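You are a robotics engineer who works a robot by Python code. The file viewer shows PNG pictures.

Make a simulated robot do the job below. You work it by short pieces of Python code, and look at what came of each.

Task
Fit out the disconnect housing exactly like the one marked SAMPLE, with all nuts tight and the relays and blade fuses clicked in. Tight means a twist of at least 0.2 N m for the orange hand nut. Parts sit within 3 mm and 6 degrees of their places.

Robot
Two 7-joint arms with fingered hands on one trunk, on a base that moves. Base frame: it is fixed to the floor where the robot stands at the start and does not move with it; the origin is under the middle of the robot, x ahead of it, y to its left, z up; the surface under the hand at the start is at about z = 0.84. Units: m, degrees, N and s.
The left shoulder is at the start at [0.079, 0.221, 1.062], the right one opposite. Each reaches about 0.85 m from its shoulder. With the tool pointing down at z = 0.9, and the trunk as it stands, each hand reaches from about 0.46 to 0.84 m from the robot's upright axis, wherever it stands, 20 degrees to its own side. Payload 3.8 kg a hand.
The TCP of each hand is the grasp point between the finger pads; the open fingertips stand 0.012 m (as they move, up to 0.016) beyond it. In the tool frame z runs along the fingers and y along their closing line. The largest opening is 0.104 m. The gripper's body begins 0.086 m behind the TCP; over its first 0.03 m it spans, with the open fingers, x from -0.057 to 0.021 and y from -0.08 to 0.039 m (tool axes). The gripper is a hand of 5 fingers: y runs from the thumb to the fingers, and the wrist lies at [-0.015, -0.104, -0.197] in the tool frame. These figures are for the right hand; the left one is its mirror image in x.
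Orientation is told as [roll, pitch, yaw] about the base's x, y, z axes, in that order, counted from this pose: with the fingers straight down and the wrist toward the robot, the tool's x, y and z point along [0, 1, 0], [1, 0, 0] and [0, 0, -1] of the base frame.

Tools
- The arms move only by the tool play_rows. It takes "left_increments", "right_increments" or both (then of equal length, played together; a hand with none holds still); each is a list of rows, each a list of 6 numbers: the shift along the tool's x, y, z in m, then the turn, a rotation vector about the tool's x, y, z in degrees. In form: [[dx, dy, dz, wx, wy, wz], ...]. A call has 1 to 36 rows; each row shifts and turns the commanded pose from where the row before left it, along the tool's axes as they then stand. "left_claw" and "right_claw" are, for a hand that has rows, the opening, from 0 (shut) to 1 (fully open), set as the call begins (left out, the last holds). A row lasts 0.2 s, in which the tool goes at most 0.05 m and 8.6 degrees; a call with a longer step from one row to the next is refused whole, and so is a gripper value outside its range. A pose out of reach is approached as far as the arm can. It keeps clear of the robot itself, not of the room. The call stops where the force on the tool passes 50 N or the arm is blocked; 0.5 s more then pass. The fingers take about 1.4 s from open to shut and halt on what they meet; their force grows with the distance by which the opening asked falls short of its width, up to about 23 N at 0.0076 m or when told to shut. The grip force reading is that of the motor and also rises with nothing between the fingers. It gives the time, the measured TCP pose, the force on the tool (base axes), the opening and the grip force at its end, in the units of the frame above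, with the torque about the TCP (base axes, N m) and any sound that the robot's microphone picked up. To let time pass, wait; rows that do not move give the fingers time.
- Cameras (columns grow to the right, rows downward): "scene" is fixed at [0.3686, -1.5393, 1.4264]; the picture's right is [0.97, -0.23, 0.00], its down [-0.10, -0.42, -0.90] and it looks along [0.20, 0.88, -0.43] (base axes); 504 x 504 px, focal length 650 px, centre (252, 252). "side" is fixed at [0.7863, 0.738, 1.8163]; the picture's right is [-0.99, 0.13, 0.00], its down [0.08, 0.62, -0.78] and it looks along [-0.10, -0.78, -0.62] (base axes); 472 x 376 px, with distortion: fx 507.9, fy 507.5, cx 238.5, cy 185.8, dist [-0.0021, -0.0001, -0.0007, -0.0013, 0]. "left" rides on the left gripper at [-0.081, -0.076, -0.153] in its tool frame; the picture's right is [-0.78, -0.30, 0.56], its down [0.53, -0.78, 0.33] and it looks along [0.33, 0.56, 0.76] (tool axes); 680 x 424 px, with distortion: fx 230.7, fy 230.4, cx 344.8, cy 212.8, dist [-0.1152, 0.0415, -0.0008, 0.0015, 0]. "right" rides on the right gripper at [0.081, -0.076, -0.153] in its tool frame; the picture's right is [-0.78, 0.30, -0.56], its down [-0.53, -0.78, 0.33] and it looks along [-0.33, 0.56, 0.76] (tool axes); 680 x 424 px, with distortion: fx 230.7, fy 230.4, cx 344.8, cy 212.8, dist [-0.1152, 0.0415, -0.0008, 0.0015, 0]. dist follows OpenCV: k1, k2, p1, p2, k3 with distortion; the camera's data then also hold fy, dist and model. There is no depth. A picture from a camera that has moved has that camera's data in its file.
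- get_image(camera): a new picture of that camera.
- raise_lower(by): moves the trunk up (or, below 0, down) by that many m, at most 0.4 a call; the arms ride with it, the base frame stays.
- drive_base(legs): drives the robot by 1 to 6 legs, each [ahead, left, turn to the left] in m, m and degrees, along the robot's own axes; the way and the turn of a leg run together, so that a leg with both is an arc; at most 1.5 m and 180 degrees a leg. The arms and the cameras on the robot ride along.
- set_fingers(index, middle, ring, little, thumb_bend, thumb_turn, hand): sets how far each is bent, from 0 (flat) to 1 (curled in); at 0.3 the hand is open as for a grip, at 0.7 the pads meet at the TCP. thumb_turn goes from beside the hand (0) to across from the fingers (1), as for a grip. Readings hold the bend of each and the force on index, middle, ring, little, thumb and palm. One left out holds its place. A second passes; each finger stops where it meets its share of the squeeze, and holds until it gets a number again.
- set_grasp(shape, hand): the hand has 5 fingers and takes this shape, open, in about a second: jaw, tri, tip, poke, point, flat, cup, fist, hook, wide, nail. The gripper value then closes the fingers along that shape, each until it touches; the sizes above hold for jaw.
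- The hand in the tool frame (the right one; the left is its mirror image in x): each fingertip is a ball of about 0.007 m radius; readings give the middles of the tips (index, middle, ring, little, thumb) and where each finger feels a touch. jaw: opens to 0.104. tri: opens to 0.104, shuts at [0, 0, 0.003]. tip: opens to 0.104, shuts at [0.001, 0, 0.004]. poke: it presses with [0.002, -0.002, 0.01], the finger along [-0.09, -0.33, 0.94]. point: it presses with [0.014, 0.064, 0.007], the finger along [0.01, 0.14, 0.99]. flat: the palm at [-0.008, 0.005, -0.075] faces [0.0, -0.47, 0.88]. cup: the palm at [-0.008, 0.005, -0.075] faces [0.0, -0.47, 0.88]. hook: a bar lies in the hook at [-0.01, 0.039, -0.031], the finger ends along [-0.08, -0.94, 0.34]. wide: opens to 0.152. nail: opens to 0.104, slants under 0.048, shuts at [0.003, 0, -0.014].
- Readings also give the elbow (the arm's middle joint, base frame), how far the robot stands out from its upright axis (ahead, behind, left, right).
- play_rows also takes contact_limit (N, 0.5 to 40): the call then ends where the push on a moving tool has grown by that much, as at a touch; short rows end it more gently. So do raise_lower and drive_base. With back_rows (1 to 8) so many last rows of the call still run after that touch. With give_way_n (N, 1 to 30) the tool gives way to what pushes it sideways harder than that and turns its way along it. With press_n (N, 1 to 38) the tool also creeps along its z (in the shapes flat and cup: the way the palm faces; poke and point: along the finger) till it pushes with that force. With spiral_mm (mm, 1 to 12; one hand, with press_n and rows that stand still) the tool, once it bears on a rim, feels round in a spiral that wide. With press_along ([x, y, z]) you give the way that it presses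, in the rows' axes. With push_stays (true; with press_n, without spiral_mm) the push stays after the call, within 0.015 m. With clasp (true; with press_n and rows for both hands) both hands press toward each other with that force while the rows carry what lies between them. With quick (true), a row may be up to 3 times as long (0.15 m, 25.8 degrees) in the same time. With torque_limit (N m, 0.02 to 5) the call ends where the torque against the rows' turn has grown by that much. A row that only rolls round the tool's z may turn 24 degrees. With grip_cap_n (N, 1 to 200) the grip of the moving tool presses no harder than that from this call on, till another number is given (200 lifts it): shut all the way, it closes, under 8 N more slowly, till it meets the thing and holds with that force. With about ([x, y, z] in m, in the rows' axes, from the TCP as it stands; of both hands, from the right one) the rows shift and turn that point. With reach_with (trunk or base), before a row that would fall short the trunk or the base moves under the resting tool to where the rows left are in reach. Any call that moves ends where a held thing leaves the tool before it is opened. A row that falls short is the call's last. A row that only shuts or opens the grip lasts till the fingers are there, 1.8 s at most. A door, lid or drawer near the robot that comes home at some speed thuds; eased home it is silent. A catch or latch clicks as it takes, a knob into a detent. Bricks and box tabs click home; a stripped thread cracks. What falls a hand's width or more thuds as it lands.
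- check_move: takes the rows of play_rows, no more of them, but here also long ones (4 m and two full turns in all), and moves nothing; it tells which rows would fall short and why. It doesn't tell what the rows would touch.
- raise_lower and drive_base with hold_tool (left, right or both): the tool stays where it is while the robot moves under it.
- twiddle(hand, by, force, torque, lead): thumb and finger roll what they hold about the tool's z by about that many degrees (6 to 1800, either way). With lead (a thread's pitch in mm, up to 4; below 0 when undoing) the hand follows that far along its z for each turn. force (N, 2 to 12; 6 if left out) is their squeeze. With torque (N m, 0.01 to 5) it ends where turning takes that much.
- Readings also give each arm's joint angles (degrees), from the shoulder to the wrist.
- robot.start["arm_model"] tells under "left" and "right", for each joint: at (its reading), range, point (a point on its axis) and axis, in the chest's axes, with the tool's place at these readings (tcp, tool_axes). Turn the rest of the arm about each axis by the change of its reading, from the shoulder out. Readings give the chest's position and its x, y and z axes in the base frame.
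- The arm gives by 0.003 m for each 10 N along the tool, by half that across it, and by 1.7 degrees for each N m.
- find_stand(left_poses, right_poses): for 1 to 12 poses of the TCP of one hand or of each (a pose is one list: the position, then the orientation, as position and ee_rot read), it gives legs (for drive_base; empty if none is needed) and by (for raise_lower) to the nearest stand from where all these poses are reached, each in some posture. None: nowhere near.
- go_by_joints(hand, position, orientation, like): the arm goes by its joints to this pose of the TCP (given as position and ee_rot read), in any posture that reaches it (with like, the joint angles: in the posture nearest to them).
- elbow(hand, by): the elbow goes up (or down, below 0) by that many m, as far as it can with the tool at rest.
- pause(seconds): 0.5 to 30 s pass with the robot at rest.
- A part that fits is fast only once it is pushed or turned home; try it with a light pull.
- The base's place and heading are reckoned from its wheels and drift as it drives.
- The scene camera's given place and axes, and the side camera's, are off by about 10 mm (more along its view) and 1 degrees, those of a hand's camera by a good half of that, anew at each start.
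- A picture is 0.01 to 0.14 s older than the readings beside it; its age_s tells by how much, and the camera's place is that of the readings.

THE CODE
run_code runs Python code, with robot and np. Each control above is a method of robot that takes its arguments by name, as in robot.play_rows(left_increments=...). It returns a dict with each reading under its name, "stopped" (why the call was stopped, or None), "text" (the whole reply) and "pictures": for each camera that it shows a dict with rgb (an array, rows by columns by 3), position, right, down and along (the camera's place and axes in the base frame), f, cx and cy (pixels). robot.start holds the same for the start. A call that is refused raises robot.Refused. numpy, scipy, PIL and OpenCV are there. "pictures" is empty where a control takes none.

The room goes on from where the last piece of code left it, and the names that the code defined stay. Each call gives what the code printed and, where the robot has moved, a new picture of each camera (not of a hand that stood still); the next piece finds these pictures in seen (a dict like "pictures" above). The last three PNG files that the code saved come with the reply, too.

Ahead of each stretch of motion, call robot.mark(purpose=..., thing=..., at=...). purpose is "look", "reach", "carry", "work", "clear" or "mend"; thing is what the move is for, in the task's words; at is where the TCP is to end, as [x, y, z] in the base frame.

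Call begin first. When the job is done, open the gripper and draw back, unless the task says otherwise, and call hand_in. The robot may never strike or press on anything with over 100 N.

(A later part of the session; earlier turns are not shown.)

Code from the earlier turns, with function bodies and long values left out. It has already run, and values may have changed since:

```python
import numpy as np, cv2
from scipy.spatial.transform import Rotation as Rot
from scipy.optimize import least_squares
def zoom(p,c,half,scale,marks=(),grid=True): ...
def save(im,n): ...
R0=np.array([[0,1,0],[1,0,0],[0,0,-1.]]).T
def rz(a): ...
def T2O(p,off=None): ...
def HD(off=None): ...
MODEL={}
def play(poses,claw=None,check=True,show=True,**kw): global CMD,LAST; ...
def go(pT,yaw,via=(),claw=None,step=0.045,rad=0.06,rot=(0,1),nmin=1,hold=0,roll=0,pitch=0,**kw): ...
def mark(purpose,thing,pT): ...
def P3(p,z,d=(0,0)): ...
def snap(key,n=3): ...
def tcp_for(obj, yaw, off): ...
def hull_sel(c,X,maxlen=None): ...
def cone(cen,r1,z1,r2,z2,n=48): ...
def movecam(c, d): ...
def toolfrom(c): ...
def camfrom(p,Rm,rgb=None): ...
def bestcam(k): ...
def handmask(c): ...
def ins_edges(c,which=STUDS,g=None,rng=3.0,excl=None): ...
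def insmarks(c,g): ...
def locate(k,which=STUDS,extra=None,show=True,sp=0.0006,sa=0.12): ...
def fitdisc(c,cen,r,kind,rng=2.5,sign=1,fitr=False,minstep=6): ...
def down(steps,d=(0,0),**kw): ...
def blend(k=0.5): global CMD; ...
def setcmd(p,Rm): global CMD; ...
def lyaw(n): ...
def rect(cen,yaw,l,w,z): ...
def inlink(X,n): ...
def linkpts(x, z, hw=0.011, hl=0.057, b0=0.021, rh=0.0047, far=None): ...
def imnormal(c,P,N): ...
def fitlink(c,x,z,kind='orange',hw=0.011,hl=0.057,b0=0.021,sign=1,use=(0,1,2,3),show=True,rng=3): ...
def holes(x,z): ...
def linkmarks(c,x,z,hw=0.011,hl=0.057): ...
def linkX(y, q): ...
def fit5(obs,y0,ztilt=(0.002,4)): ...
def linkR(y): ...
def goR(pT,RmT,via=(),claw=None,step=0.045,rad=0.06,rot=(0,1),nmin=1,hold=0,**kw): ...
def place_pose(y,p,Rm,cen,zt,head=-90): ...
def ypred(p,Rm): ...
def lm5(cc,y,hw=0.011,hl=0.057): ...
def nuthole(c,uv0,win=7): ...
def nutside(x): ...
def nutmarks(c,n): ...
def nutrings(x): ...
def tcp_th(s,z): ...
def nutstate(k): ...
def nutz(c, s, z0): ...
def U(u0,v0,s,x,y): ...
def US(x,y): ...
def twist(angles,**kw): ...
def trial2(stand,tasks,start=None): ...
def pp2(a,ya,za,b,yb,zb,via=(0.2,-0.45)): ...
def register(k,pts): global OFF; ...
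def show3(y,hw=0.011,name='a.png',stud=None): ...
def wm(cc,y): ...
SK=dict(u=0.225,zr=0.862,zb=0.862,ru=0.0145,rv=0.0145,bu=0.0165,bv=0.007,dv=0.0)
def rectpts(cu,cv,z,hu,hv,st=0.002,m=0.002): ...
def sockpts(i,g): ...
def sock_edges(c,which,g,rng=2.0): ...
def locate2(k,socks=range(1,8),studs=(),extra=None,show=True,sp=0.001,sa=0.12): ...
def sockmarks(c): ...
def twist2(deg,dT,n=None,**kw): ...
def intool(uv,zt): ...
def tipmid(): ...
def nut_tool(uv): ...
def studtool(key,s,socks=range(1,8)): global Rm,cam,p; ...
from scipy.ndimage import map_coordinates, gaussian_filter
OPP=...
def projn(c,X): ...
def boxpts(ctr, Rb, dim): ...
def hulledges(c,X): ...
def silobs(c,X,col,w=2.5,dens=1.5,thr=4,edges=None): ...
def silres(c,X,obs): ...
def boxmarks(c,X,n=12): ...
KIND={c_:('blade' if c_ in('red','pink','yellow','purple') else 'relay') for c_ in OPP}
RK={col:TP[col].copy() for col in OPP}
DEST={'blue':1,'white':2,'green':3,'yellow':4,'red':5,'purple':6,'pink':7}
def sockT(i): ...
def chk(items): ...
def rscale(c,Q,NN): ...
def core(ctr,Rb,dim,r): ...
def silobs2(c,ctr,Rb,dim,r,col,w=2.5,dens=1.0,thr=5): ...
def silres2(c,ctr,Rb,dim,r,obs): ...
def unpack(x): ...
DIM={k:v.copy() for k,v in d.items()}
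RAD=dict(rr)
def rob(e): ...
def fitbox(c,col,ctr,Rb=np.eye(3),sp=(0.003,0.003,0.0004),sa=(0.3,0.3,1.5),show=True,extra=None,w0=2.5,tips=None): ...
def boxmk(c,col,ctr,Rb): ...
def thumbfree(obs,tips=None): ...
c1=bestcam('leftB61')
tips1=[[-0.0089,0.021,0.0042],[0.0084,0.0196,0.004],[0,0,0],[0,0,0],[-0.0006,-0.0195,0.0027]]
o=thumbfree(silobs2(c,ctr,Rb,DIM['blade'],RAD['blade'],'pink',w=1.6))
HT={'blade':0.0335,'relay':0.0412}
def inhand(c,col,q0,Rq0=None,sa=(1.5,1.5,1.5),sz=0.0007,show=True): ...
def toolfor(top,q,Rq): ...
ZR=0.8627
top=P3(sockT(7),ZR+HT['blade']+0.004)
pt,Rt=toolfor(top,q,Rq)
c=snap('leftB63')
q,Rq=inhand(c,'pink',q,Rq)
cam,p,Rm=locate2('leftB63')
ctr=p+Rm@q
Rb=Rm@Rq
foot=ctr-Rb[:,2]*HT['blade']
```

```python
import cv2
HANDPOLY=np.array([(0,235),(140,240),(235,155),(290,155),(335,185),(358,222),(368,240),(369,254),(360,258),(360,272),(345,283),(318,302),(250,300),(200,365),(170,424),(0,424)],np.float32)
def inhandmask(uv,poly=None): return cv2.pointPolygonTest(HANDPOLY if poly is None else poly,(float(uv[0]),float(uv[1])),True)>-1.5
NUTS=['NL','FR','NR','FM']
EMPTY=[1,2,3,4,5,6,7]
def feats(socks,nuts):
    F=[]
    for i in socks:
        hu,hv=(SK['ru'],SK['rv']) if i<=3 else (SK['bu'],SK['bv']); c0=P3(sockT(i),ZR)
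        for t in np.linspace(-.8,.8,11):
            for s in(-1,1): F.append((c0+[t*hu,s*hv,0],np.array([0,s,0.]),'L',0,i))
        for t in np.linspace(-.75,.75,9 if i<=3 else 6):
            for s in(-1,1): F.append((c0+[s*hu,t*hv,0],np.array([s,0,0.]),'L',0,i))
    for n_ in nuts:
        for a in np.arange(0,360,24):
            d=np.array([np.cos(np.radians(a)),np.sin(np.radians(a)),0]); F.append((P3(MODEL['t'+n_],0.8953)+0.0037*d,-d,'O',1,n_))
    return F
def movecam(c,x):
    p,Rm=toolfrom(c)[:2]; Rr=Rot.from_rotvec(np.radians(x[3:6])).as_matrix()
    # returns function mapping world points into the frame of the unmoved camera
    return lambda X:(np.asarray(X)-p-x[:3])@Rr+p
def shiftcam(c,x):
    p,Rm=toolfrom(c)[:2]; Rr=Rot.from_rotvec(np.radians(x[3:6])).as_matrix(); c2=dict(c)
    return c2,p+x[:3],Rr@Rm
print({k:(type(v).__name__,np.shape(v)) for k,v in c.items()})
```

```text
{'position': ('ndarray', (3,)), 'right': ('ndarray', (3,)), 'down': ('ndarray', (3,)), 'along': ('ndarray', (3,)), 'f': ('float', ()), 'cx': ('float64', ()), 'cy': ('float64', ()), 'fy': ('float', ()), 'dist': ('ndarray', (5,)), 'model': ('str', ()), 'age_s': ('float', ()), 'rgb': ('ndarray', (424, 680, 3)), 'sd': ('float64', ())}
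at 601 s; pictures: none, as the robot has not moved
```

```python
def shiftcam(c,x):
    p,Rm=toolfrom(c)[:2]; Rr=Rot.from_rotvec(np.radians(x[3:6])).as_matrix(); c2=dict(c)
    c2['position']=p+x[:3]+Rr@(c['position']-p)
    for k in('right','down','along'): c2[k]=Rr@c[k]
    return c2
def locate3(k,socks=None,nuts=None,maxd=0.16,sp=0.0008,sa=0.12,show=True,poly=None):
    c=bestcam(k) if isinstance(k,str) else k; p0=toolfrom(c)[0]
    socks=[i for i in (EMPTY if socks is None else socks) if np.linalg.norm(sockT(i)-p0[:2])<maxd]
    nuts=[n_ for n_ in (NUTS if nuts is None else nuts) if np.linalg.norm(np.array(MODEL['t'+n_])-p0[:2])<maxd]
    F=feats(socks,nuts); img=c['rgb'].astype(float); SIG={'L':img.mean(2),'O':img[...,0]-img[...,2]}
    Q=np.array([f[0] for f in F]); Dn=np.array([f[1] for f in F]); x=np.zeros(8)
    for it in range(3):
        cc=shiftcam(c,x); q=projn(cc,Q); tg=projn(cc,Q+1e-4*np.cross(Dn,[0,0,1]))-q; ot=projn(cc,Q+1e-4*Dn)-q
        tg/=np.linalg.norm(tg,axis=1)[:,None]; nn=np.c_[tg[:,1],-tg[:,0]]; nn*=np.sign((nn*ot).sum(1))[:,None]; sc=(nn*ot).sum(1)/1e-4
        O=[]; w=2.2 if it==0 else 1.4
        for j,f in enumerate(F):
            if not(5<q[j,0]<674 and 5<q[j,1]<418) or inhandmask(q[j],poly): continue
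            s=np.arange(-w-1,w+1.01,0.1); q0=q[j]+nn[j]*sc[j]*x[6+f[3]]; pts=q0+s[:,None]*nn[j]
            v=np.mean([map_coordinates(SIG[f[2]],[pts[:,1]+kk*tg[j,1],pts[:,0]+kk*tg[j,0]],order=1) for kk in(-.6,0,.6)],0); g=-(v[20:]-v[:-20])/2
            ss=s[10:-10]; i=np.argmax(g)
            if g[i]<(4 if f[2]=='L' else 8) or i==0 or i==len(g)-1: continue
            m=(np.abs(ss-ss[i])<1.0); ww=np.clip(g[m]-0.6*g[i],0,None); O.append((j,q0+nn[j]*(ss[m]*ww).sum()/ww.sum()))
        J=np.array([o[0] for o in O],int); UV=np.array([o[1] for o in O]); G=np.array([F[j][3] for j in J],int)
        if len(J)<6: print('locate3: too few'); return c,*toolfrom(c)[:2]
        e=lambda x:((projn(shiftcam(c,x),Q[J])-UV)*nn[J]).sum(1)+sc[J]*x[6+G]
        s_=least_squares(lambda x:np.r_[rob(e(x)/0.7),x[:3]/sp,x[3:6]/sa,x[6:]/0.0005],x,x_scale=[1e-3]*3+[.2]*3+[1e-3]*2); x=s_.x
    cc=shiftcam(c,x); p,Rm=toolfrom(cc)[:2]
    if show:
        from collections import Counter
        print('locate3 d mm',(x[:3]*1000).round(2),'deg',x[3:6].round(2),'bias',(x[6:]*1000).round(2),'tool',p.round(4),dict(Counter(F[j][4] for j in J)),'med',np.median(np.abs(e(x))).round(2))
    global LOCUV; LOCUV=list(UV)
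    return cc,p,Rm
cam,p,Rm=locate3('leftB63')
save(zoom(cam,(420,280),90,8,marks=LOCUV),'z.png')
for k in ['leftB52','leftB47','leftB34']: locate3(k,nuts=['NL','FR'] if k=='leftB34' else ['NL','FR','NR']); locate2(k)
```

```text
locate3 d mm [0.16 0.24 0.9 ] deg [0.14 0.   0.24] bias [-0.22 -0.06] tool [ 0.2246 -0.6702  0.8993] {4: 34, 5: 34, 6: 34, 7: 15, 'FR': 15, 'NR': 12} med 0.3
locate3 d mm [ 0.31 -0.23 -0.16] deg [-0.08 -0.04  0.16] bias [-0.15 -0.03] tool [ 0.1498 -0.539   0.8927] {4: 34, 5: 34, 6: 34, 7: 34, 'NL': 15, 'FR': 12, 'NR': 15} med 0.12
Traceback (most recent call last):
  File "code140", line 35, in <module>
    for k in ['leftB52','leftB47','leftB34']: locate3(k,nuts=['NL','FR'] if k=='leftB34' else ['NL','FR','NR']); locate2(k)
                                                                                                                 ~~~~~~~^^^
TypeError: 'function' object is not subscriptable
at 601 s; pictures: z.png
```

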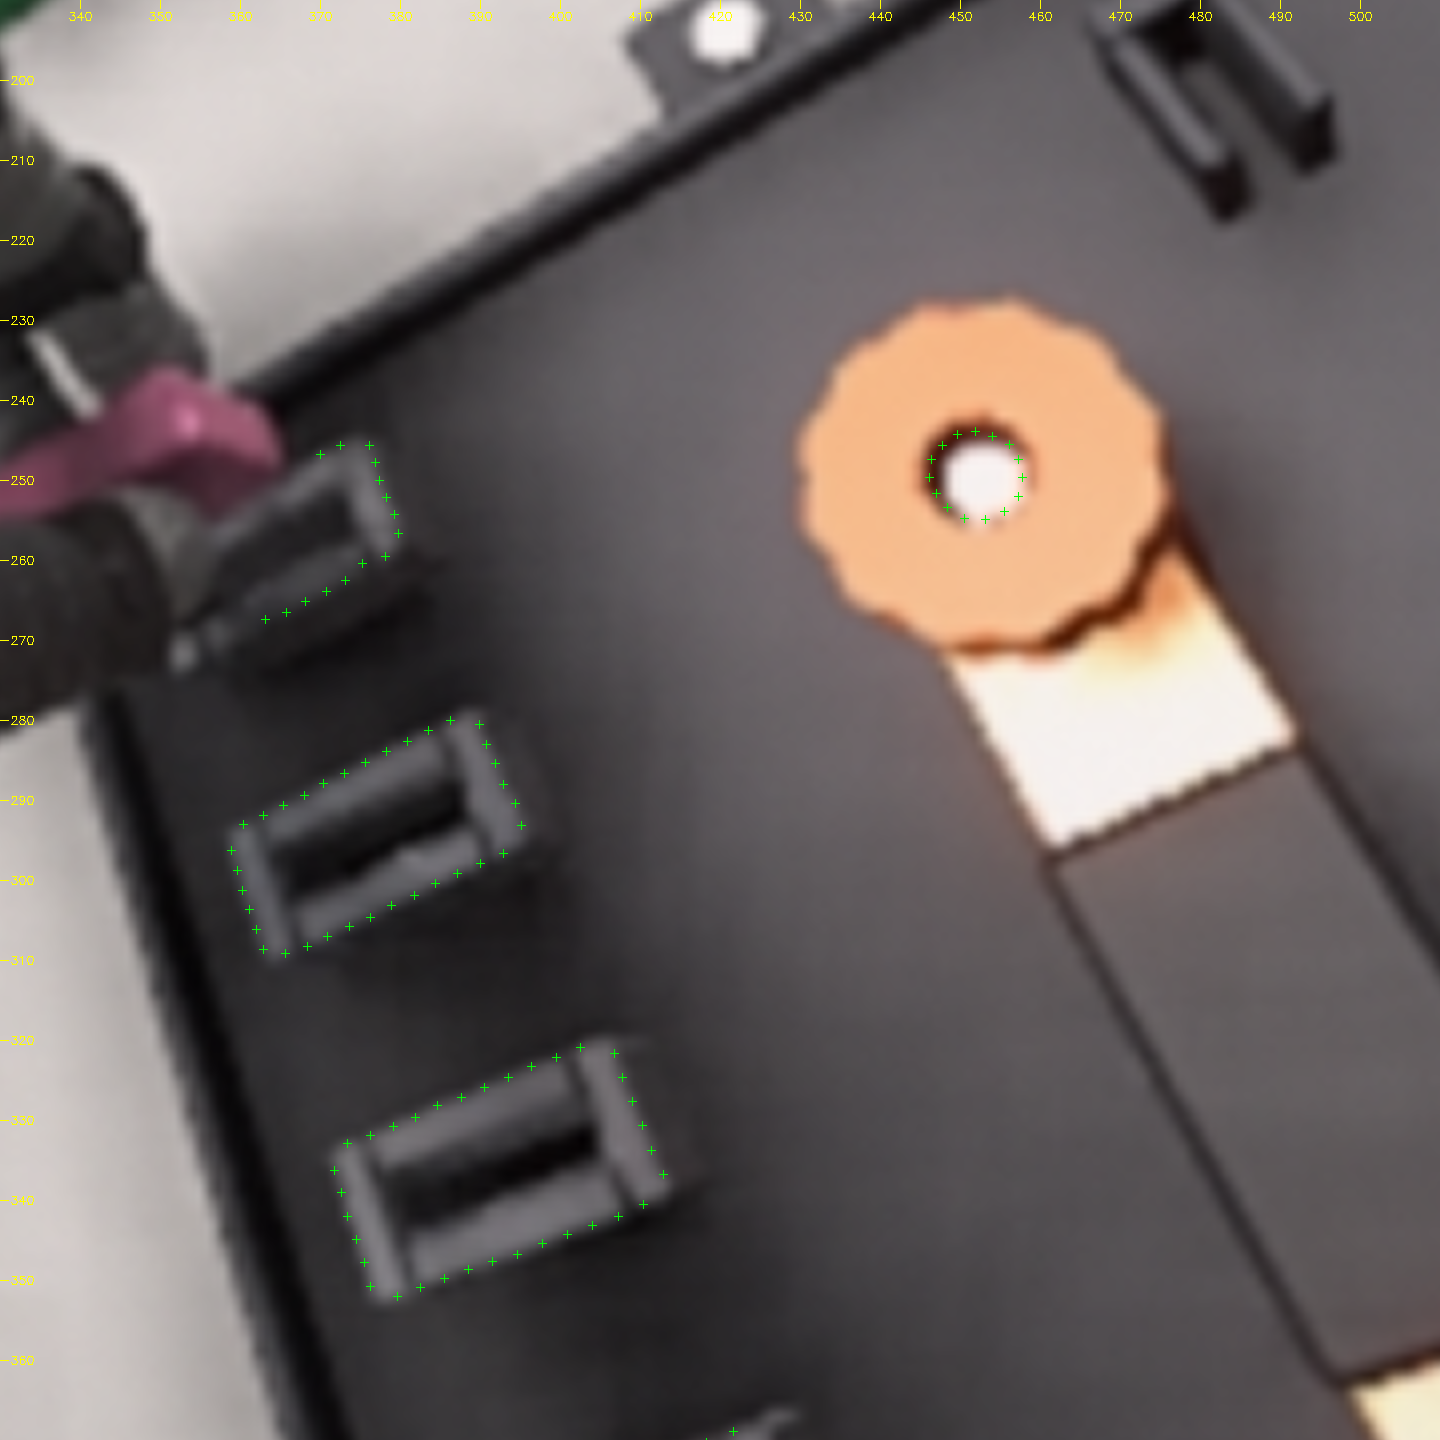

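```python
Rq=(Rot.from_rotvec(np.radians([0.9,0,0.5])).as_matrix().T@rz(-90)@R0).T
q=np.array([0.0,-0.00125,-0.0037])
ctr=p+Rm@q; Rb=Rm@Rq; foot=ctr-Rb[:,2]*HT['blade']; print('foot',foot,np.degrees(Rot.from_matrix(Rb).as_rotvec()))
setcmd(p,Rm)
mark('work','pink blade fuse',P3(sockT(7),0.8817))
def insert_rows(i,q,Rq,tops):
    ps=[]
    for z in tops:
        pt,Rt=toolfor(P3(sockT(i),z),q,Rq); ps.append((T2O(pt),rz(HD())@Rt))
    return ps
r=play(insert_rows(7,q,Rq,[0.901,0.8985,0.8965,0.895,0.8935,0.892,0.8905,0.889,0.888,0.887,0.886]),contact_limit=5)
print([l for l in r['text'].split('\n') if 'sound' in l.lower()])
c=snap('leftB64'); q2,Rq2=inhand(c,'pink',q,Rq); cam,p,Rm=locate3('leftB64',socks=[4,5,6]); print('top',p+Rm@q2)
save(zoom(cam,(355,260),45,12),'z.png')
```

```text
foot [ 0.2247 -0.6697  0.8695] [-1.486  -0.1999  0.2749]
t 603.5 stop: stopped in row 9 (left hand): the force on the tool changed by as much as was asked; the commanded pose now lies on the row's line, as far along as the tool got | T [ 0.2239 -0.6686  0.8893] rpy [  0.2  -1.  -91.1] F [-2.1  1.6  0.5] M [0.   0.04 0.03] w 0.0054 g 11.9 ff [5.8, 5.7, 0.0, 0.1, 11.8, 0.1]
    {'left_touch': [[-0.0075, 0.0034, 0.0037], [0.0091, 0.004, 0.0041], None, None, [0.0001, -0.0064, 0.0027]], "left joints allow a turn about the tool's z of": [110.0, -170.0], 'stopped in row 9 (left hand)': "the force on the tool changed by as much as was asked; the commanded pose now lies on the row's line, as far along as the tool got"}
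    meas-cmd mm [-1.3  0.7  7. ] deg [-0.13 -0.18 -0.61] elbow z 1.1252 q [132, 58, -120, 99, 96, -44, 12]
[]
in hand pink [ 0.07 -0.85 -3.67] part tilt(T) deg [ 0.45  0.19 -0.25]
locate3 d mm [ 0.6  -0.08  1.32] deg [0.1  0.02 0.25] bias [-0.21 -0.  ] tool [ 0.2246 -0.6689  0.8894] {4: 32, 5: 34, 6: 34, 'FR': 15, 'NR': 10} med 0.38
top [ 0.2247 -0.668   0.8931]
at 603 s; pictures: scene, left, side, z.png
```

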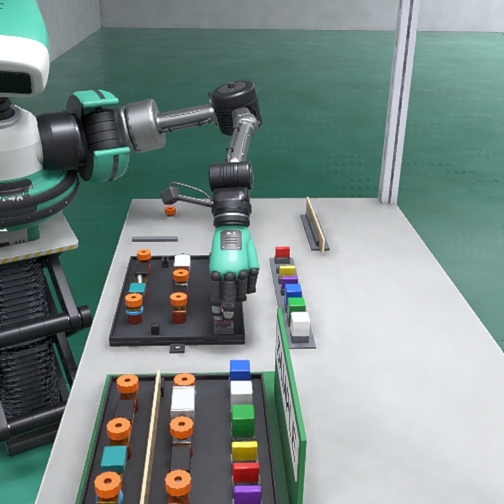

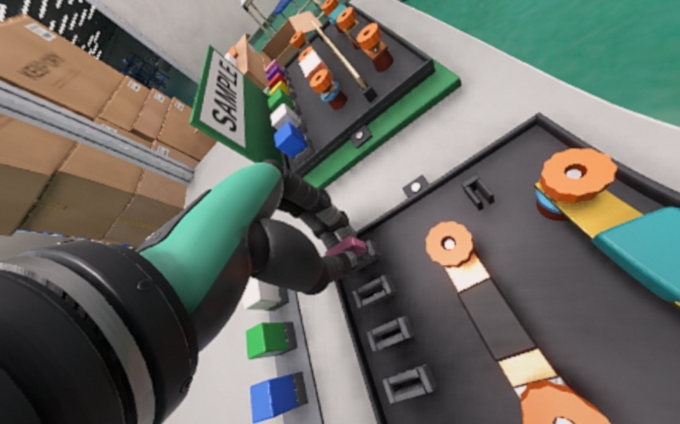

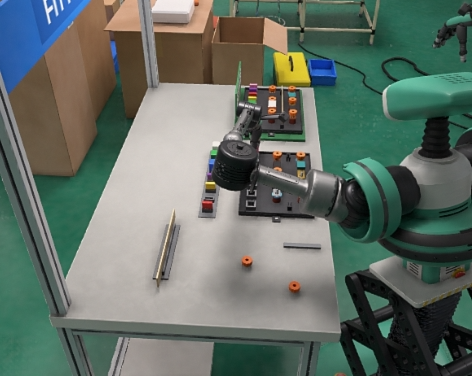

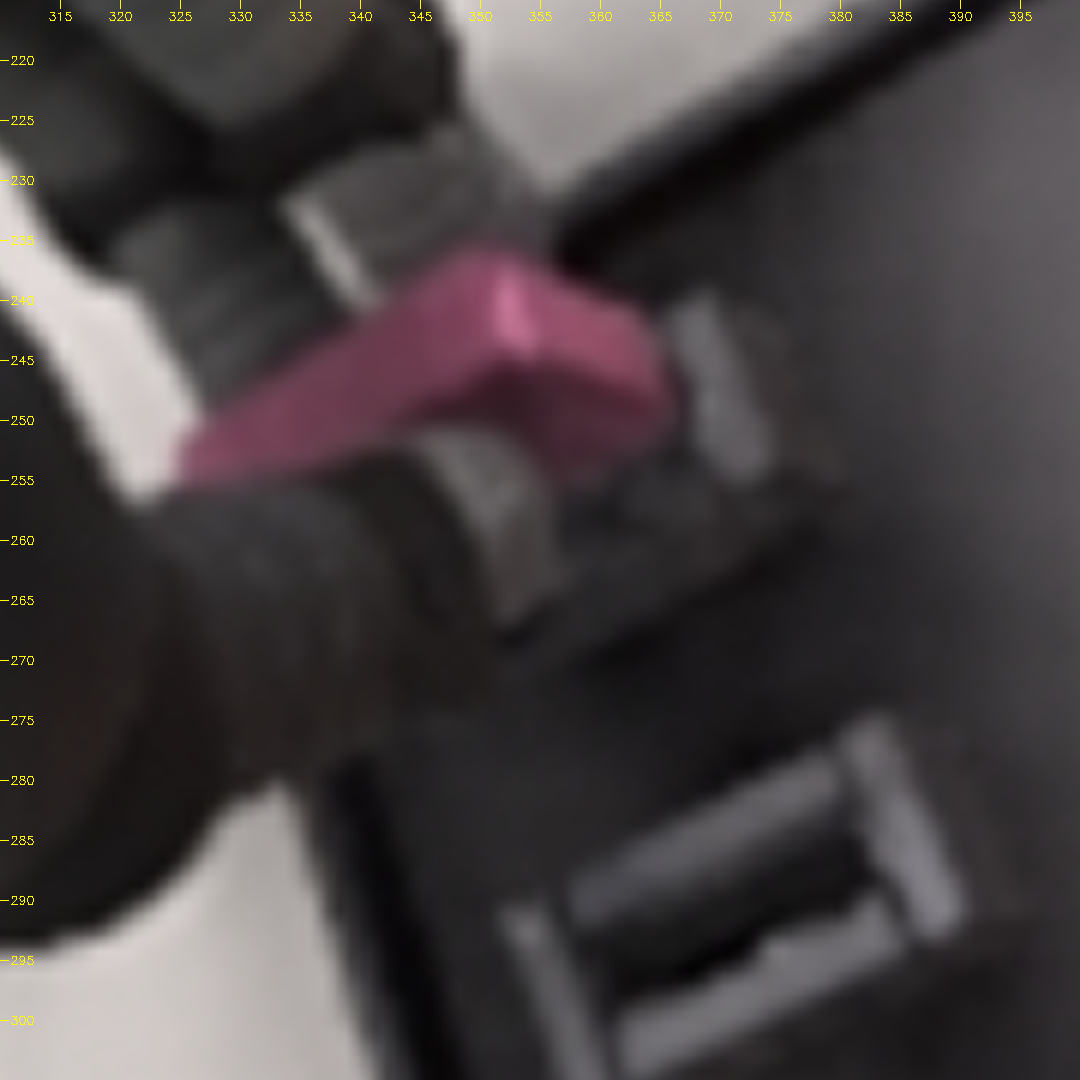

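```python
setcmd(p,Rm)
r=down([0,0.5,1,1,1,1,1,1,1,1,0.7,0.7],d=(-0.0006,0.0005),claw=0,grip_cap_n=200,contact_limit=14)
print([l for l in r['text'].split('\n') if 'sound' in l.lower() or 'click' in l.lower()])
c=snap('leftB65'); q2,Rq2=inhand(c,'pink',q,Rq,sz=0.002); cam,p,Rm=locate3('leftB65',socks=[4,5,6]); print('top',p+Rm@q2)
save(zoom(cam,(355,260),45,12),'z.png')
```

```text
t 606.0 stop: None | T [ 0.2245 -0.6706  0.8843] rpy [  0.3  -1.2 -90.9] F [-0.1  2.3 10.1] M [ 0.04 -0.01 -0.03] w 0.0039 g 23.1 ff [13.3, 10.7, 0.0, 0.0, 25.2, 0.0]
    {'left_touch': [[-0.0095, 0.004, 0.0039], [0.0114, 0.003, 0.0038], None, None, [-0.001, -0.0064, 0.003]], "left joints allow a turn about the tool's z of": [110.0, -180.0]}
    meas-cmd mm [ 0.5 -2.1  4.8] deg [-0.36 -0.05 -0.13] elbow z 1.1262 q [131, 58, -120, 99, 95, -43, 12]
[]
in hand pink [-0.18 -1.52 -4.14] part tilt(T) deg [-0.51  0.49 -0.14]
locate3 d mm [-0.27  0.75  1.5 ] deg [0.1  0.   0.19] bias [-0.25 -0.27] tool [ 0.2247 -0.6694  0.8852] {4: 31, 5: 34, 6: 34, 'FR': 14, 'NR': 15} med 0.35
top [ 0.2246 -0.6678  0.8893]
at 606 s; pictures: scene, left, side, z.png
```

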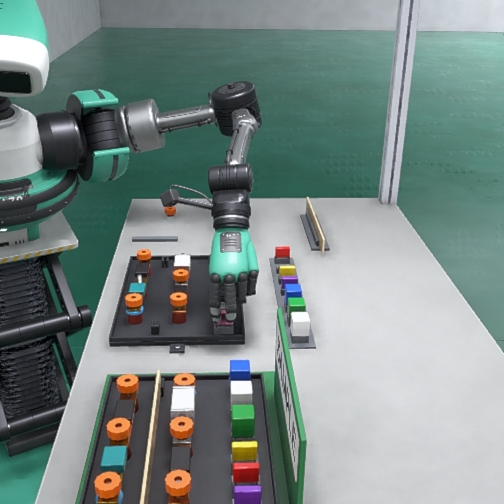

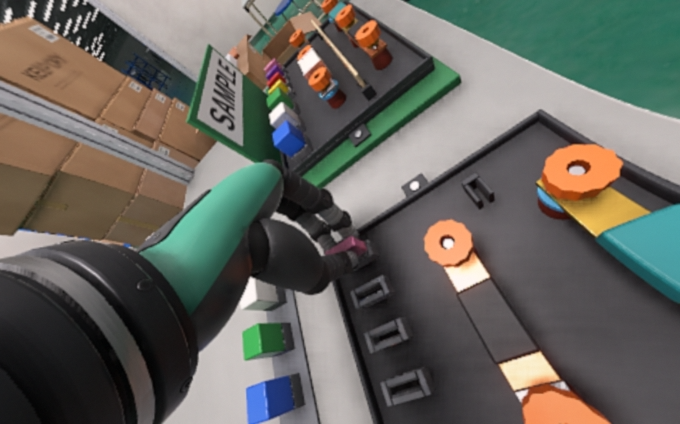

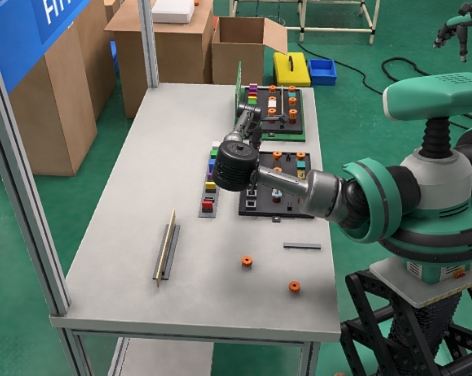

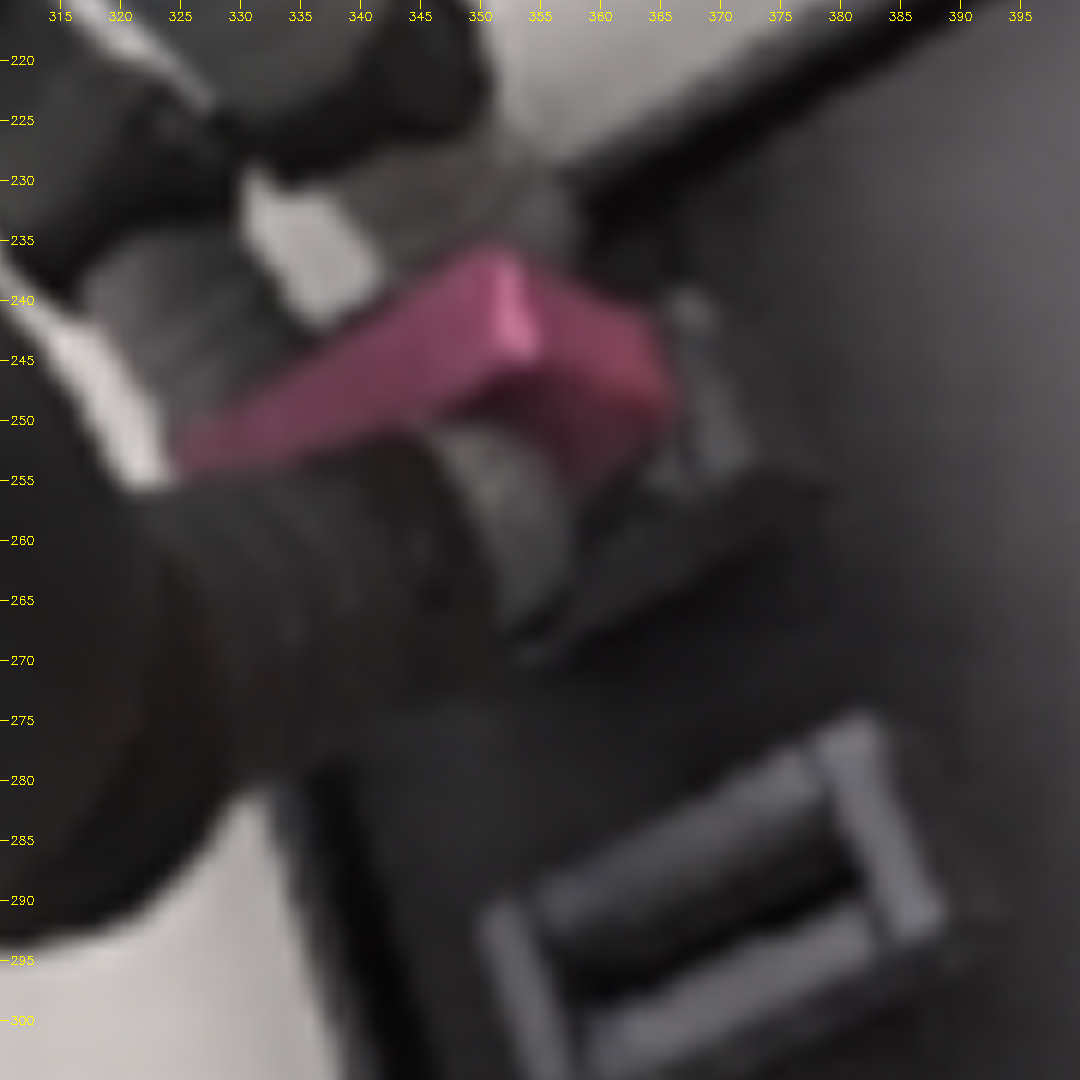

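```python
r=down([1,1,1,1,1,1,1,1],d=(0,0.0005),contact_limit=14)
print([l for l in r['text'].split('\n') if 'sound' in l.lower() or 'click' in l.lower()])
c=snap('leftB66'); q2,Rq2=inhand(c,'pink',q,Rq,sz=0.002); cam,p,Rm=locate3('leftB66',socks=[4,5,6]); print('top',p+Rm@q2)
save(zoom(cam,(355,260),45,12),'z.png')
```

```text
t 608.1 stop: None | T [ 0.2221 -0.6683  0.881 ] rpy [  0.3  -1.6 -91. ] F [-1.4  1.4 15.1] M [ 0.02 -0.01 -0.05] w 0.0041 g 23.0 ff [13.0, 11.1, 0.0, 0.0, 26.1, 0.0]
    {'left_touch': [[-0.008, 0.004, 0.0047], [0.012, 0.0033, 0.0041], None, None, [0.001, -0.0074, 0.0033]], "left joints allow a turn about the tool's z of": [110.0, -180.0], 'heard': 'snap'}
    meas-cmd mm [-1.9 -0.4  9.5] deg [-0.75  0.02 -0.23] elbow z 1.1228 q [130, 58, -120, 99, 94, -42, 12]
[]
in hand pink [ 0.67 -1.4  -4.79] part tilt(T) deg [-0.98 -0.34  0.63]
locate3 d mm [ 0.16 -0.42  0.62] deg [ 0.09 -0.03  0.26] bias [-0.21 -0.22] tool [ 0.2234 -0.6694  0.8809] {4: 34, 5: 34, 6: 34, 'FR': 15, 'NR': 14} med 0.34
top [ 0.2241 -0.6679  0.8857]
at 608 s; pictures: scene, left, side, z.png
```

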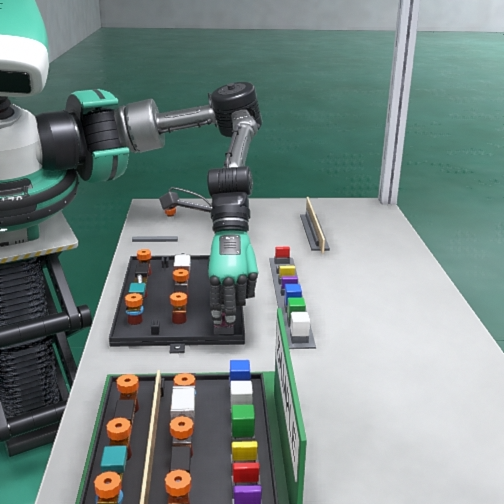

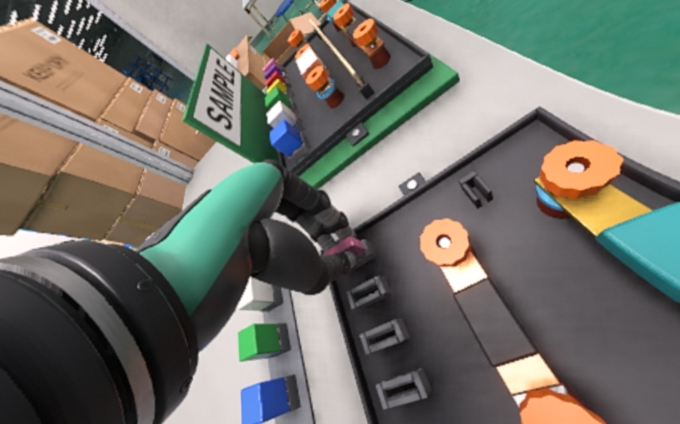

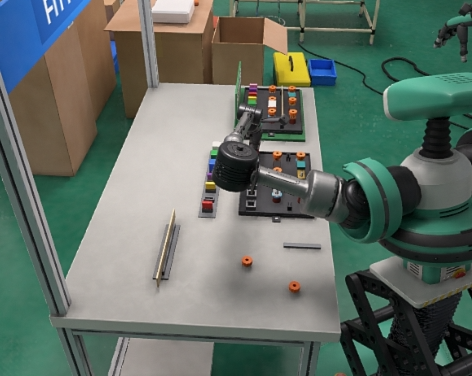

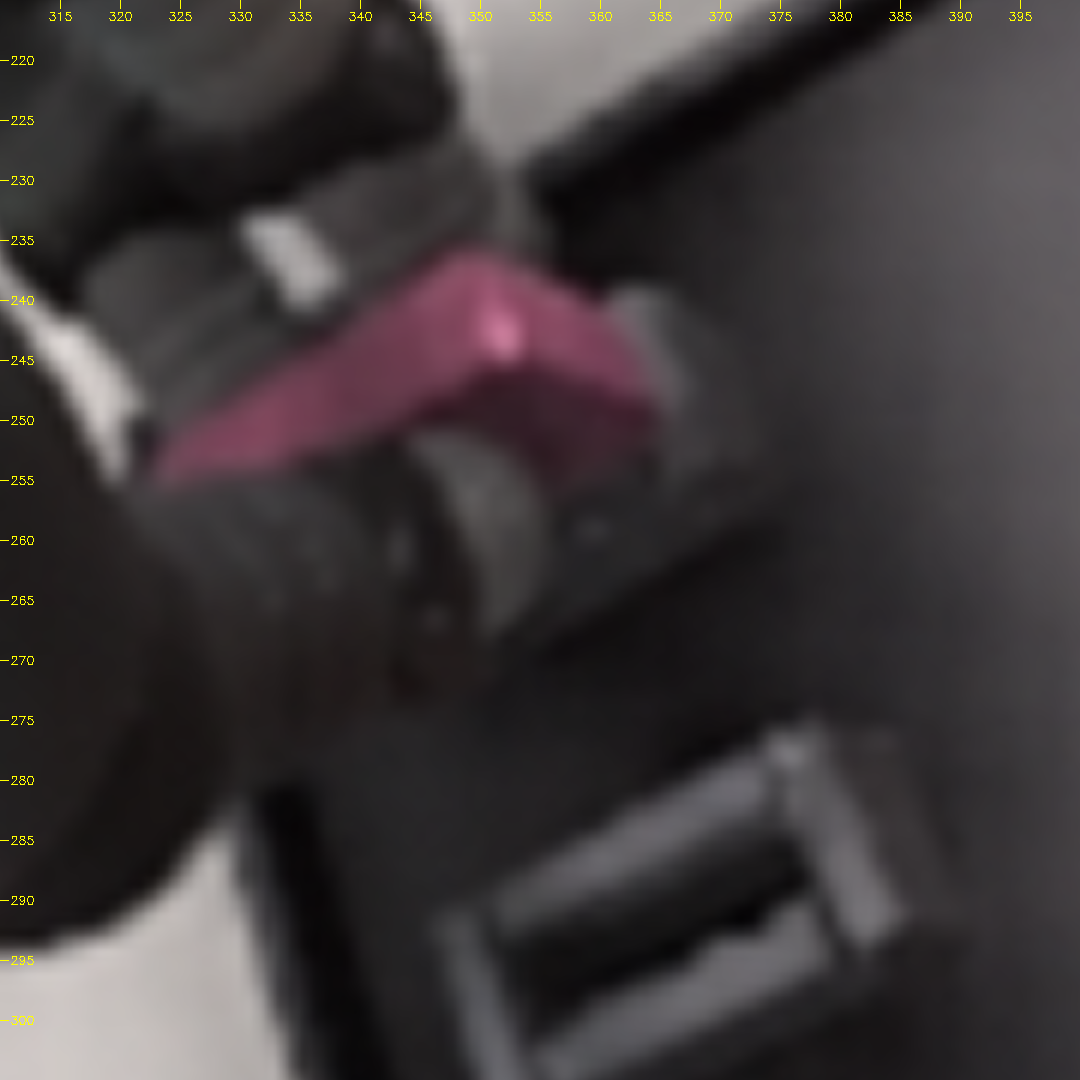

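```python
r=down([-3,-3,-3,-1.5,-1,0,0])
c=snap('leftB67',2); q2,Rq2=inhand(c,'pink',q2,Rq,sz=0.002); cam,p,Rm=locate3('leftB67',socks=[4,5,6]); print('top',p+Rm@q2)
```

```text
t 610.0 stop: None | T [ 0.2234 -0.6691  0.8813] rpy [  0.1  -1.  -90.9] F [-3.4 -0.8 -1.3] M [-0.03  0.02 -0.04] w 0.0032 g 22.7 ff [10.9, 12.0, 0.0, 0.0, 22.6, 0.1]
    {'left_mean force': [-2.77, -0.29, -0.72], 'left_touch': [[-0.0075, 0.0036, 0.004], [0.0105, 0.0035, 0.0035], None, None, [0.0007, -0.0057, 0.0034]], 'right_mean force': [0.05, 0.11, -0.45], "left joints allow a turn about the tool's z of": [110.0, -180.0]}
    meas-cmd mm [-0.7 -1.2 -1.7] deg [-0.13  0.11 -0.13] elbow z 1.1226 q [130, 58, -120, 99, 95, -43, 12]
in hand pink [ 0.28 -1.81 -4.43] part tilt(T) deg [-0.4  -0.12 -0.2 ]
locate3 d mm [0.72 0.47 0.79] deg [ 0.08 -0.04  0.2 ] bias [-0.25 -0.31] tool [ 0.2239 -0.6692  0.882 ] {4: 32, 5: 34, 6: 33, 'FR': 15, 'NR': 15} med 0.33
top [ 0.2242 -0.6674  0.8864]
at 610 s; pictures: scene, side
```

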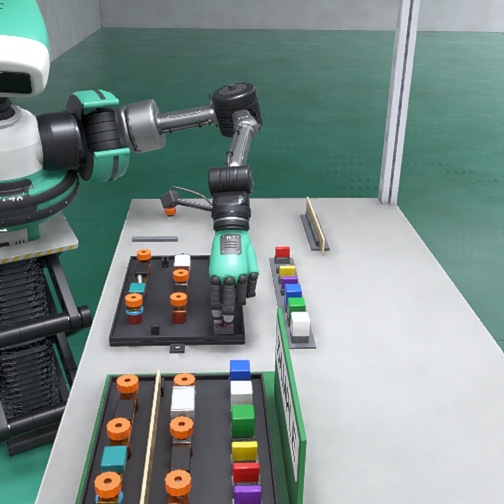

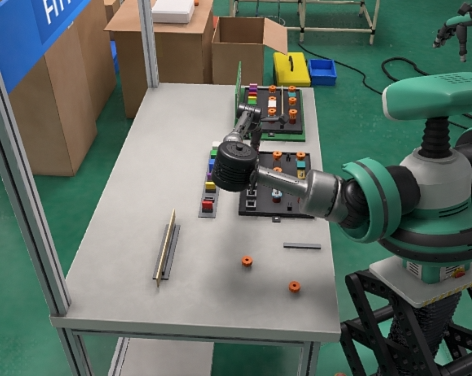

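```python
r=down([-1,-0.8,0,0])
c=snap('leftB68',2); q2,Rq2=inhand(c,'pink',q2,Rq,sz=0.002); cam,p,Rm=locate3('leftB68',socks=[4,5,6]); print('top',p+Rm@q2)
```

```text
t 611.2 stop: None | T [ 0.2238 -0.6681  0.8821] rpy [  0.2  -1.  -90.9] F [-4.1 -1.4 -3.5] M [-0.    0.01  0.07] w 0.0031 g 22.5 ff [11.3, 10.5, 0.0, 0.0, 20.1, 0.0]
    {'left_mean force': [-1.96, -1.35, -2.61], 'left_touch': [[-0.0069, 0.0042, 0.0039], [0.0092, 0.0049, 0.0047], None, None, [0.0009, -0.0059, 0.0023]], 'right_mean force': [0.0, 0.2, 0.01], "left joints allow a turn about the tool's z of": [110.0, -180.0]}
    meas-cmd mm [-0.2 -0.2 -2.7] deg [-0.14  0.02 -0.13] elbow z 1.1264 q [131, 58, -120, 100, 94, -44, 12]
in hand pink [ 1.08 -1.15 -3.81] part tilt(T) deg [-0.81  0.07 -1.59]
locate3 d mm [ 0.07 -0.39  0.96] deg [ 0.1  -0.01  0.23] bias [-0.26 -0.3 ] tool [ 0.2239 -0.6687  0.8825] {4: 33, 5: 34, 6: 34, 'FR': 15, 'NR': 15} med 0.32
top [ 0.2249 -0.6675  0.8863]
at 611 s; pictures: scene, side
```

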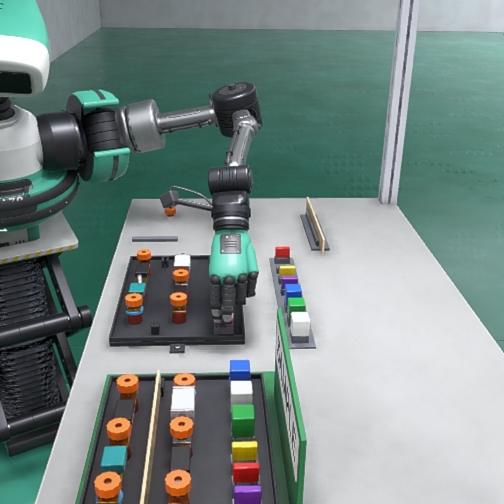

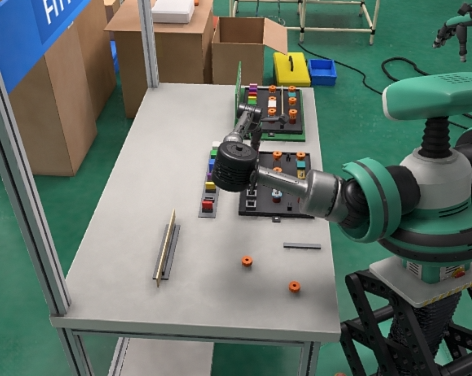

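```python
KN=[70]
def nk():
    KN[0]+=1; return 'leftB%d'%KN[0]
NAME={c_:c_+(' blade fuse' if KIND[c_]=='blade' else ' relay') for c_ in OPP}
def hover_part(col,yaw,via,claw):
    global c,p,Rm,ctr,Rb
    tg=tcp_for(RK[col],yaw,(-0.0002,0.0003))
    mark('reach',NAME[col],P3(tg,RK[col][2]-0.004))
    go(P3(tg,RK[col][2]+0.0155),yaw,via=via+[P3(tg,RK[col][2]+0.035)],claw=claw,step=0.035,rad=0.025,hold=1)
    c=snap(nk()); p,Rm=toolfrom(c)[:2]; ctr,Rb=fitbox(c,col,RK[col],w0=3.5)
def lower_on(col,yaw,dz=0.004):
    global c,p,Rm,ctr,Rb
    setcmd(p,Rm); tg=tcp_for(ctr,yaw,(-0.0002,0.0003))
    go(P3(tg,RK[col][2]-dz),yaw,via=[P3(tg,RK[col][2]+0.009)],step=0.007,rad=0.002,hold=1)
    c=snap(nk()); p,Rm=toolfrom(c)[:2]; ctr,Rb=fitbox(c,col,P3(ctr,RK[col][2])); print('in tool',(Rm.T@(ctr-p)*1000).round(2),LAST['left_fingertips'])
    save(zoom(c,(345,250),50,10,marks=boxmk(c,col,ctr,Rb)),'z.png')
EMPTY=[1,2,3,4,5,6]
setcmd(p,Rm)
mark('clear','pink blade fuse',P3(sockT(7),0.915))
r=down([1.5,0,-3,-8,-10],claw=0.17)
hover_part('purple',-90,[(0.235,-0.66,0.92)],0.22)
lower_on('purple',-90)
```

```text
t 612.7 stop: None | T [ 0.2239 -0.6691  0.9028] rpy [  0.2  -1.  -90.9] F [0.1 0.2 0.6] M [0.01 0.02 0.01] w 0.0183 g 0.0 ff [0.0, 0.0, 0.1, 0.1, 0.1, 0.0]
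    {"left joints allow a turn about the tool's z of": [110.0, -170.0]}
    meas-cmd mm [ 0.  -0.4  0.8] deg [-0.13  0.05 -0.2 ] elbow z 1.1284 q [132, 58, -118, 99, 96, -46, 11]
t 614.7 stop: None | T [ 0.3512 -0.5274  0.895 ] rpy [ -0.1  -0.1 -90. ] F [ 0.5  1.  -0.4] M [ 0.03  0.01 -0.03] w 0.0231 g 0.0 ff [0.0, 0.1, 0.1, 0.0, 0.0, 0.1]
    {"left joints allow a turn about the tool's z of": [140.0, -190.0]}
    meas-cmd mm [ 1.   0.5 -0.3] deg [-0.08  0.11 -0.01] elbow z 1.0761 q [134, 85, -117, 99, 103, -57, -16]
fit purple n 62 d mm [-0.56  0.45  0.04] deg [-0.03  0.02  1.07] med 0.09 ctr [ 0.3494 -0.5277  0.8798]
t 615.8 stop: None | T [ 0.3502 -0.5261  0.8774] rpy [ -0.1  -0.1 -90. ] F [0.7 0.5 0.1] M [-0.02 -0.03 -0.01] w 0.0231 g 0.1 ff [0.1, 0.3, 0.0, 0.0, 0.1, 0.0]
    {'left_touch': [None, [0.0087, 0.044, -0.0092], None, None, None], "left joints allow a turn about the tool's z of": [140.0, -190.0]}
    meas-cmd mm [0.5 1.3 1.6] deg [-0.08  0.11 -0.01] elbow z 1.0739 q [132, 85, -118, 100, 102, -54, -16]
fit purple n 68 d mm [-0.3  -0.17 -0.23] deg [-0.27  0.03  0.79] med 0.23 ctr [ 0.3491 -0.5279  0.8796]
in tool [-0.67  0.22 -3.59] [[-0.0079, 0.018, 0.0041], [0.0088, 0.0175, 0.0045], [0.0247, -0.0073, -0.056], [0.0365, -0.0094, -0.0617], [-0.0002, -0.0199, 0.0021]]
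at 616 s; pictures: scene, left, side, z.png
```

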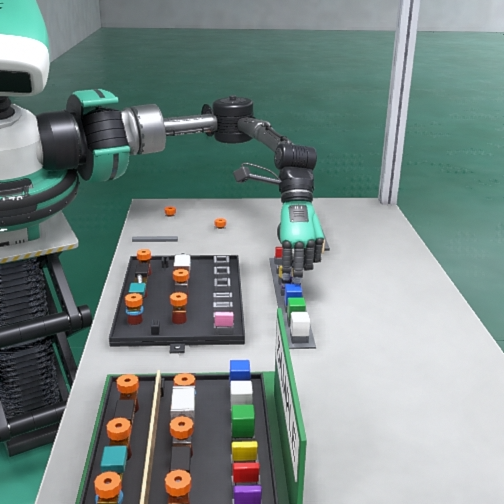

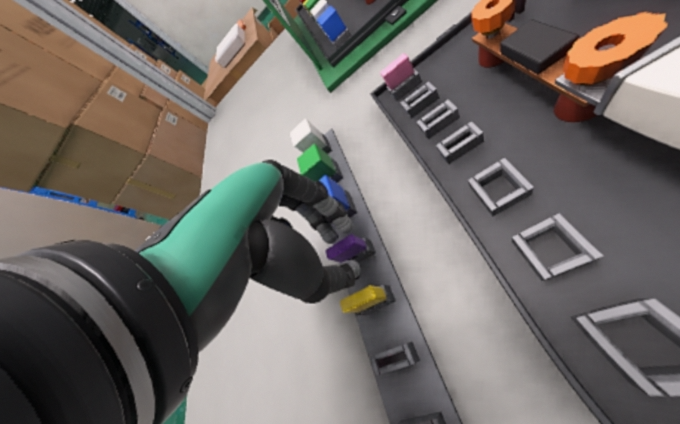

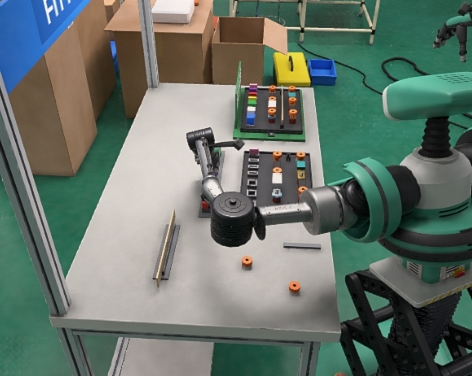

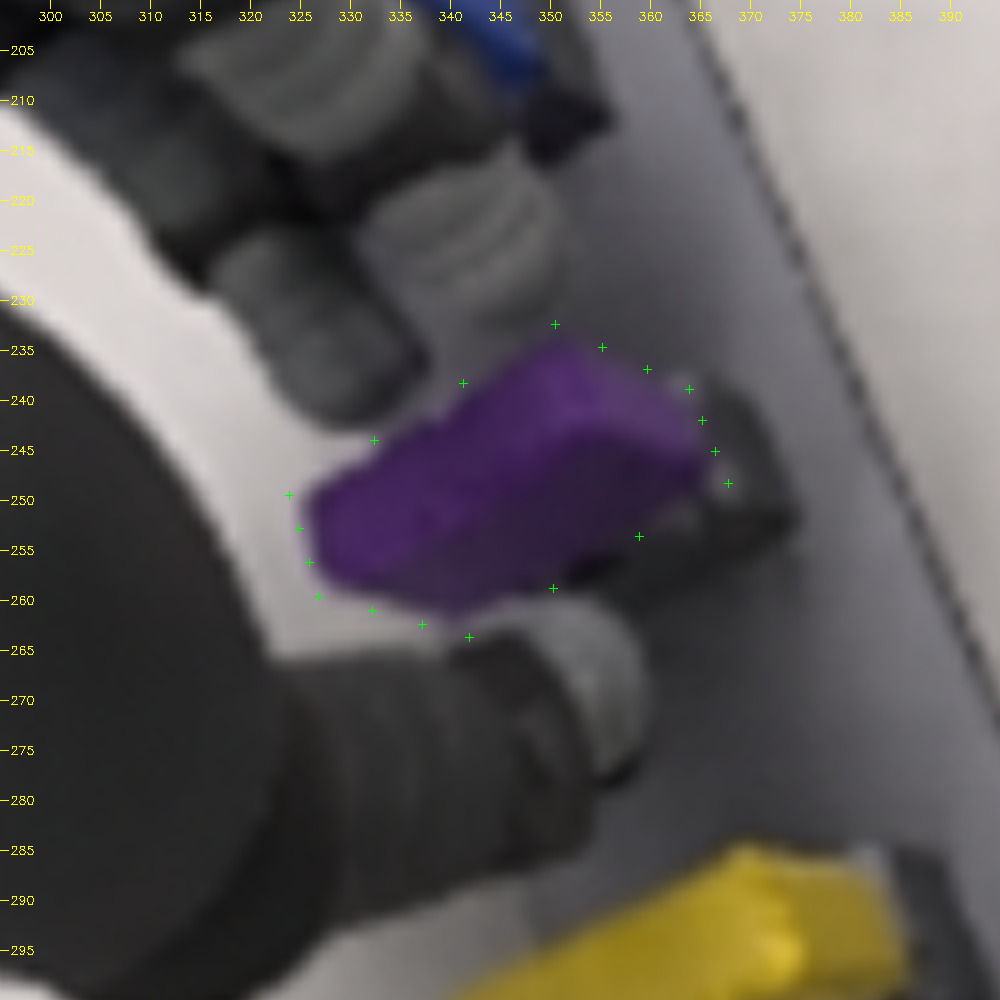

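```python
RQB=(Rot.from_rotvec(np.radians([0.6,0,0.3])).as_matrix().T@rz(-90)@R0).T
def grab(col,dz,cap=12):
    global q,Rq
    setcmd(p,Rm); qq=Rm.T@(ctr-p); f=np.array(LAST['left_fingertips'])
    dd=Rm@np.array([qq[0]+0.0002,qq[1]+0.0006,0]); lift=(-qq[2]-dz)*1000
    n=4 if KIND[col]=='blade' else 4
    down([-lift]+[0]*(n-1),d=dd[:2],claw=0,grip_cap_n=cap)
    q=np.array([-0.0002,-0.0008,-dz]); Rq=(Rm.T@np.eye(3))
def carry(col,via,zc=0.922):
    global c,cam,p,Rm,q,Rq
    i=DEST[col]; H=HT[KIND[col]]
    mark('carry',NAME[col],P3(sockT(i),ZR+H-0.0112+q[2]))
    down([-2,-4,-6,-7],contact_limit=12)
    pt,Rt=toolfor(P3(sockT(i),ZR+H+0.004),q,Rq)
    goR(pt,Rt,via=via+[P3(pt+[0.008,0,0],zc)],step=0.028,rad=0.025,hold=1)
    k=nk(); c=snap(k); q,Rq_=inhand(c,col,q,Rq,sa=(1,1.5,1.5)); Rq=Rq_
    cam,p,Rm=locate3(k,socks=[j for j in EMPTY])
    ctr=p+Rm@q; Rb=Rm@Rq; foot=ctr-Rb[:,2]*H; print('foot',foot,'err mm',(foot[:2]-sockT(i))*1000,LAST['left_fingertips'])
    save(zoom(cam,(365,270),60,10,marks=LOCUV+boxmk(cam,col,ctr,Rb)),'z.png')
grab('purple',0.002); Rq=RQB.copy()
carry('purple',[(0.335,-0.535,0.918)],zc=0.918)
```

```text
t 617.0 stop: None | T [ 0.3502 -0.5286  0.8791] rpy [ -0.1  -0.1 -90. ] F [ 0.2 -0.6 -0.8] M [-0.03  0.02 -0.02] w 0.006 g 12.4 ff [5.3, 4.7, 0.0, 0.0, 9.9, 0.0]
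    {'left_mean force': [0.09, -0.4, 0.47], 'left_touch': [[-0.0093, 0.0027, 0.0053], [0.0091, 0.0041, 0.0037], None, None, [-0.0002, -0.0069, 0.0016]], 'right_mean force': [0.17, -0.19, -0.02], "left joints allow a turn about the tool's z of": [140.0, -190.0]}
    meas-cmd mm [ 0.8 -0.1  1.5] deg [-0.14 -0.01  0.04] elbow z 1.0737 q [132, 85, -117, 99, 102, -54, -16]
t 618.2 stop: None | T [ 0.3482 -0.5281  0.8984] rpy [ -0.1  -0.1 -89.9] F [-0.5 -0.3 -0.1] M [-0.    0.02  0.01] w 0.0048 g 12.2 ff [6.2, 5.3, 0.0, 0.1, 11.7, 0.0]
    {'left_touch': [[-0.0084, 0.0028, 0.0045], [0.0078, 0.0033, 0.0037], None, None, [0.0003, -0.0065, 0.0024]], "left joints allow a turn about the tool's z of": [130.0, -190.0]}
    meas-cmd mm [-1.2  0.4  1.8] deg [-0.14 -0.01  0.14] elbow z 1.0763 q [134, 84, -115, 99, 103, -57, -16]
t 620.7 stop: None | T [ 0.2249 -0.6352  0.9002] rpy [ -0.1  -0.6 -90.3] F [-0.4  0.1  0.1] M [ 0.   -0.01  0.02] w 0.0048 g 12.2 ff [6.3, 5.4, 0.0, 0.0, 11.5, 0.1]
    {'left_touch': [[-0.0087, 0.002, 0.0048], [0.0073, 0.0043, 0.0041], None, None, [-0.0015, -0.0061, 0.0022]], "left joints allow a turn about the tool's z of": [160.0, -180.0]}
    meas-cmd mm [-0.5 -1.3  2. ] deg [ 0.02  0.1  -0.01] elbow z 1.12 q [136, 64, -121, 106, 95, -48, 13]
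Traceback (most recent call last):
  File "code147", line 21, in <module>
    carry('purple',[(0.335,-0.535,0.918)],zc=0.918)
    ~~~~~^^^^^^^^^^^^^^^^^^^^^^^^^^^^^^^^^^^^^^^^^^
  File "code147", line 16, in carry
    k=nk(); c=snap(k); q,Rq_=inhand(c,col,q,Rq,sa=(1,1.5,1.5)); Rq=Rq_
              ~~~~^^^
  File "code147", line 6, in grab
    n=4 if KIND[col]=='blade' else 4
           ~~~~^^^^^
KeyError: 'left'
at 621 s; pictures: scene, left, side
```

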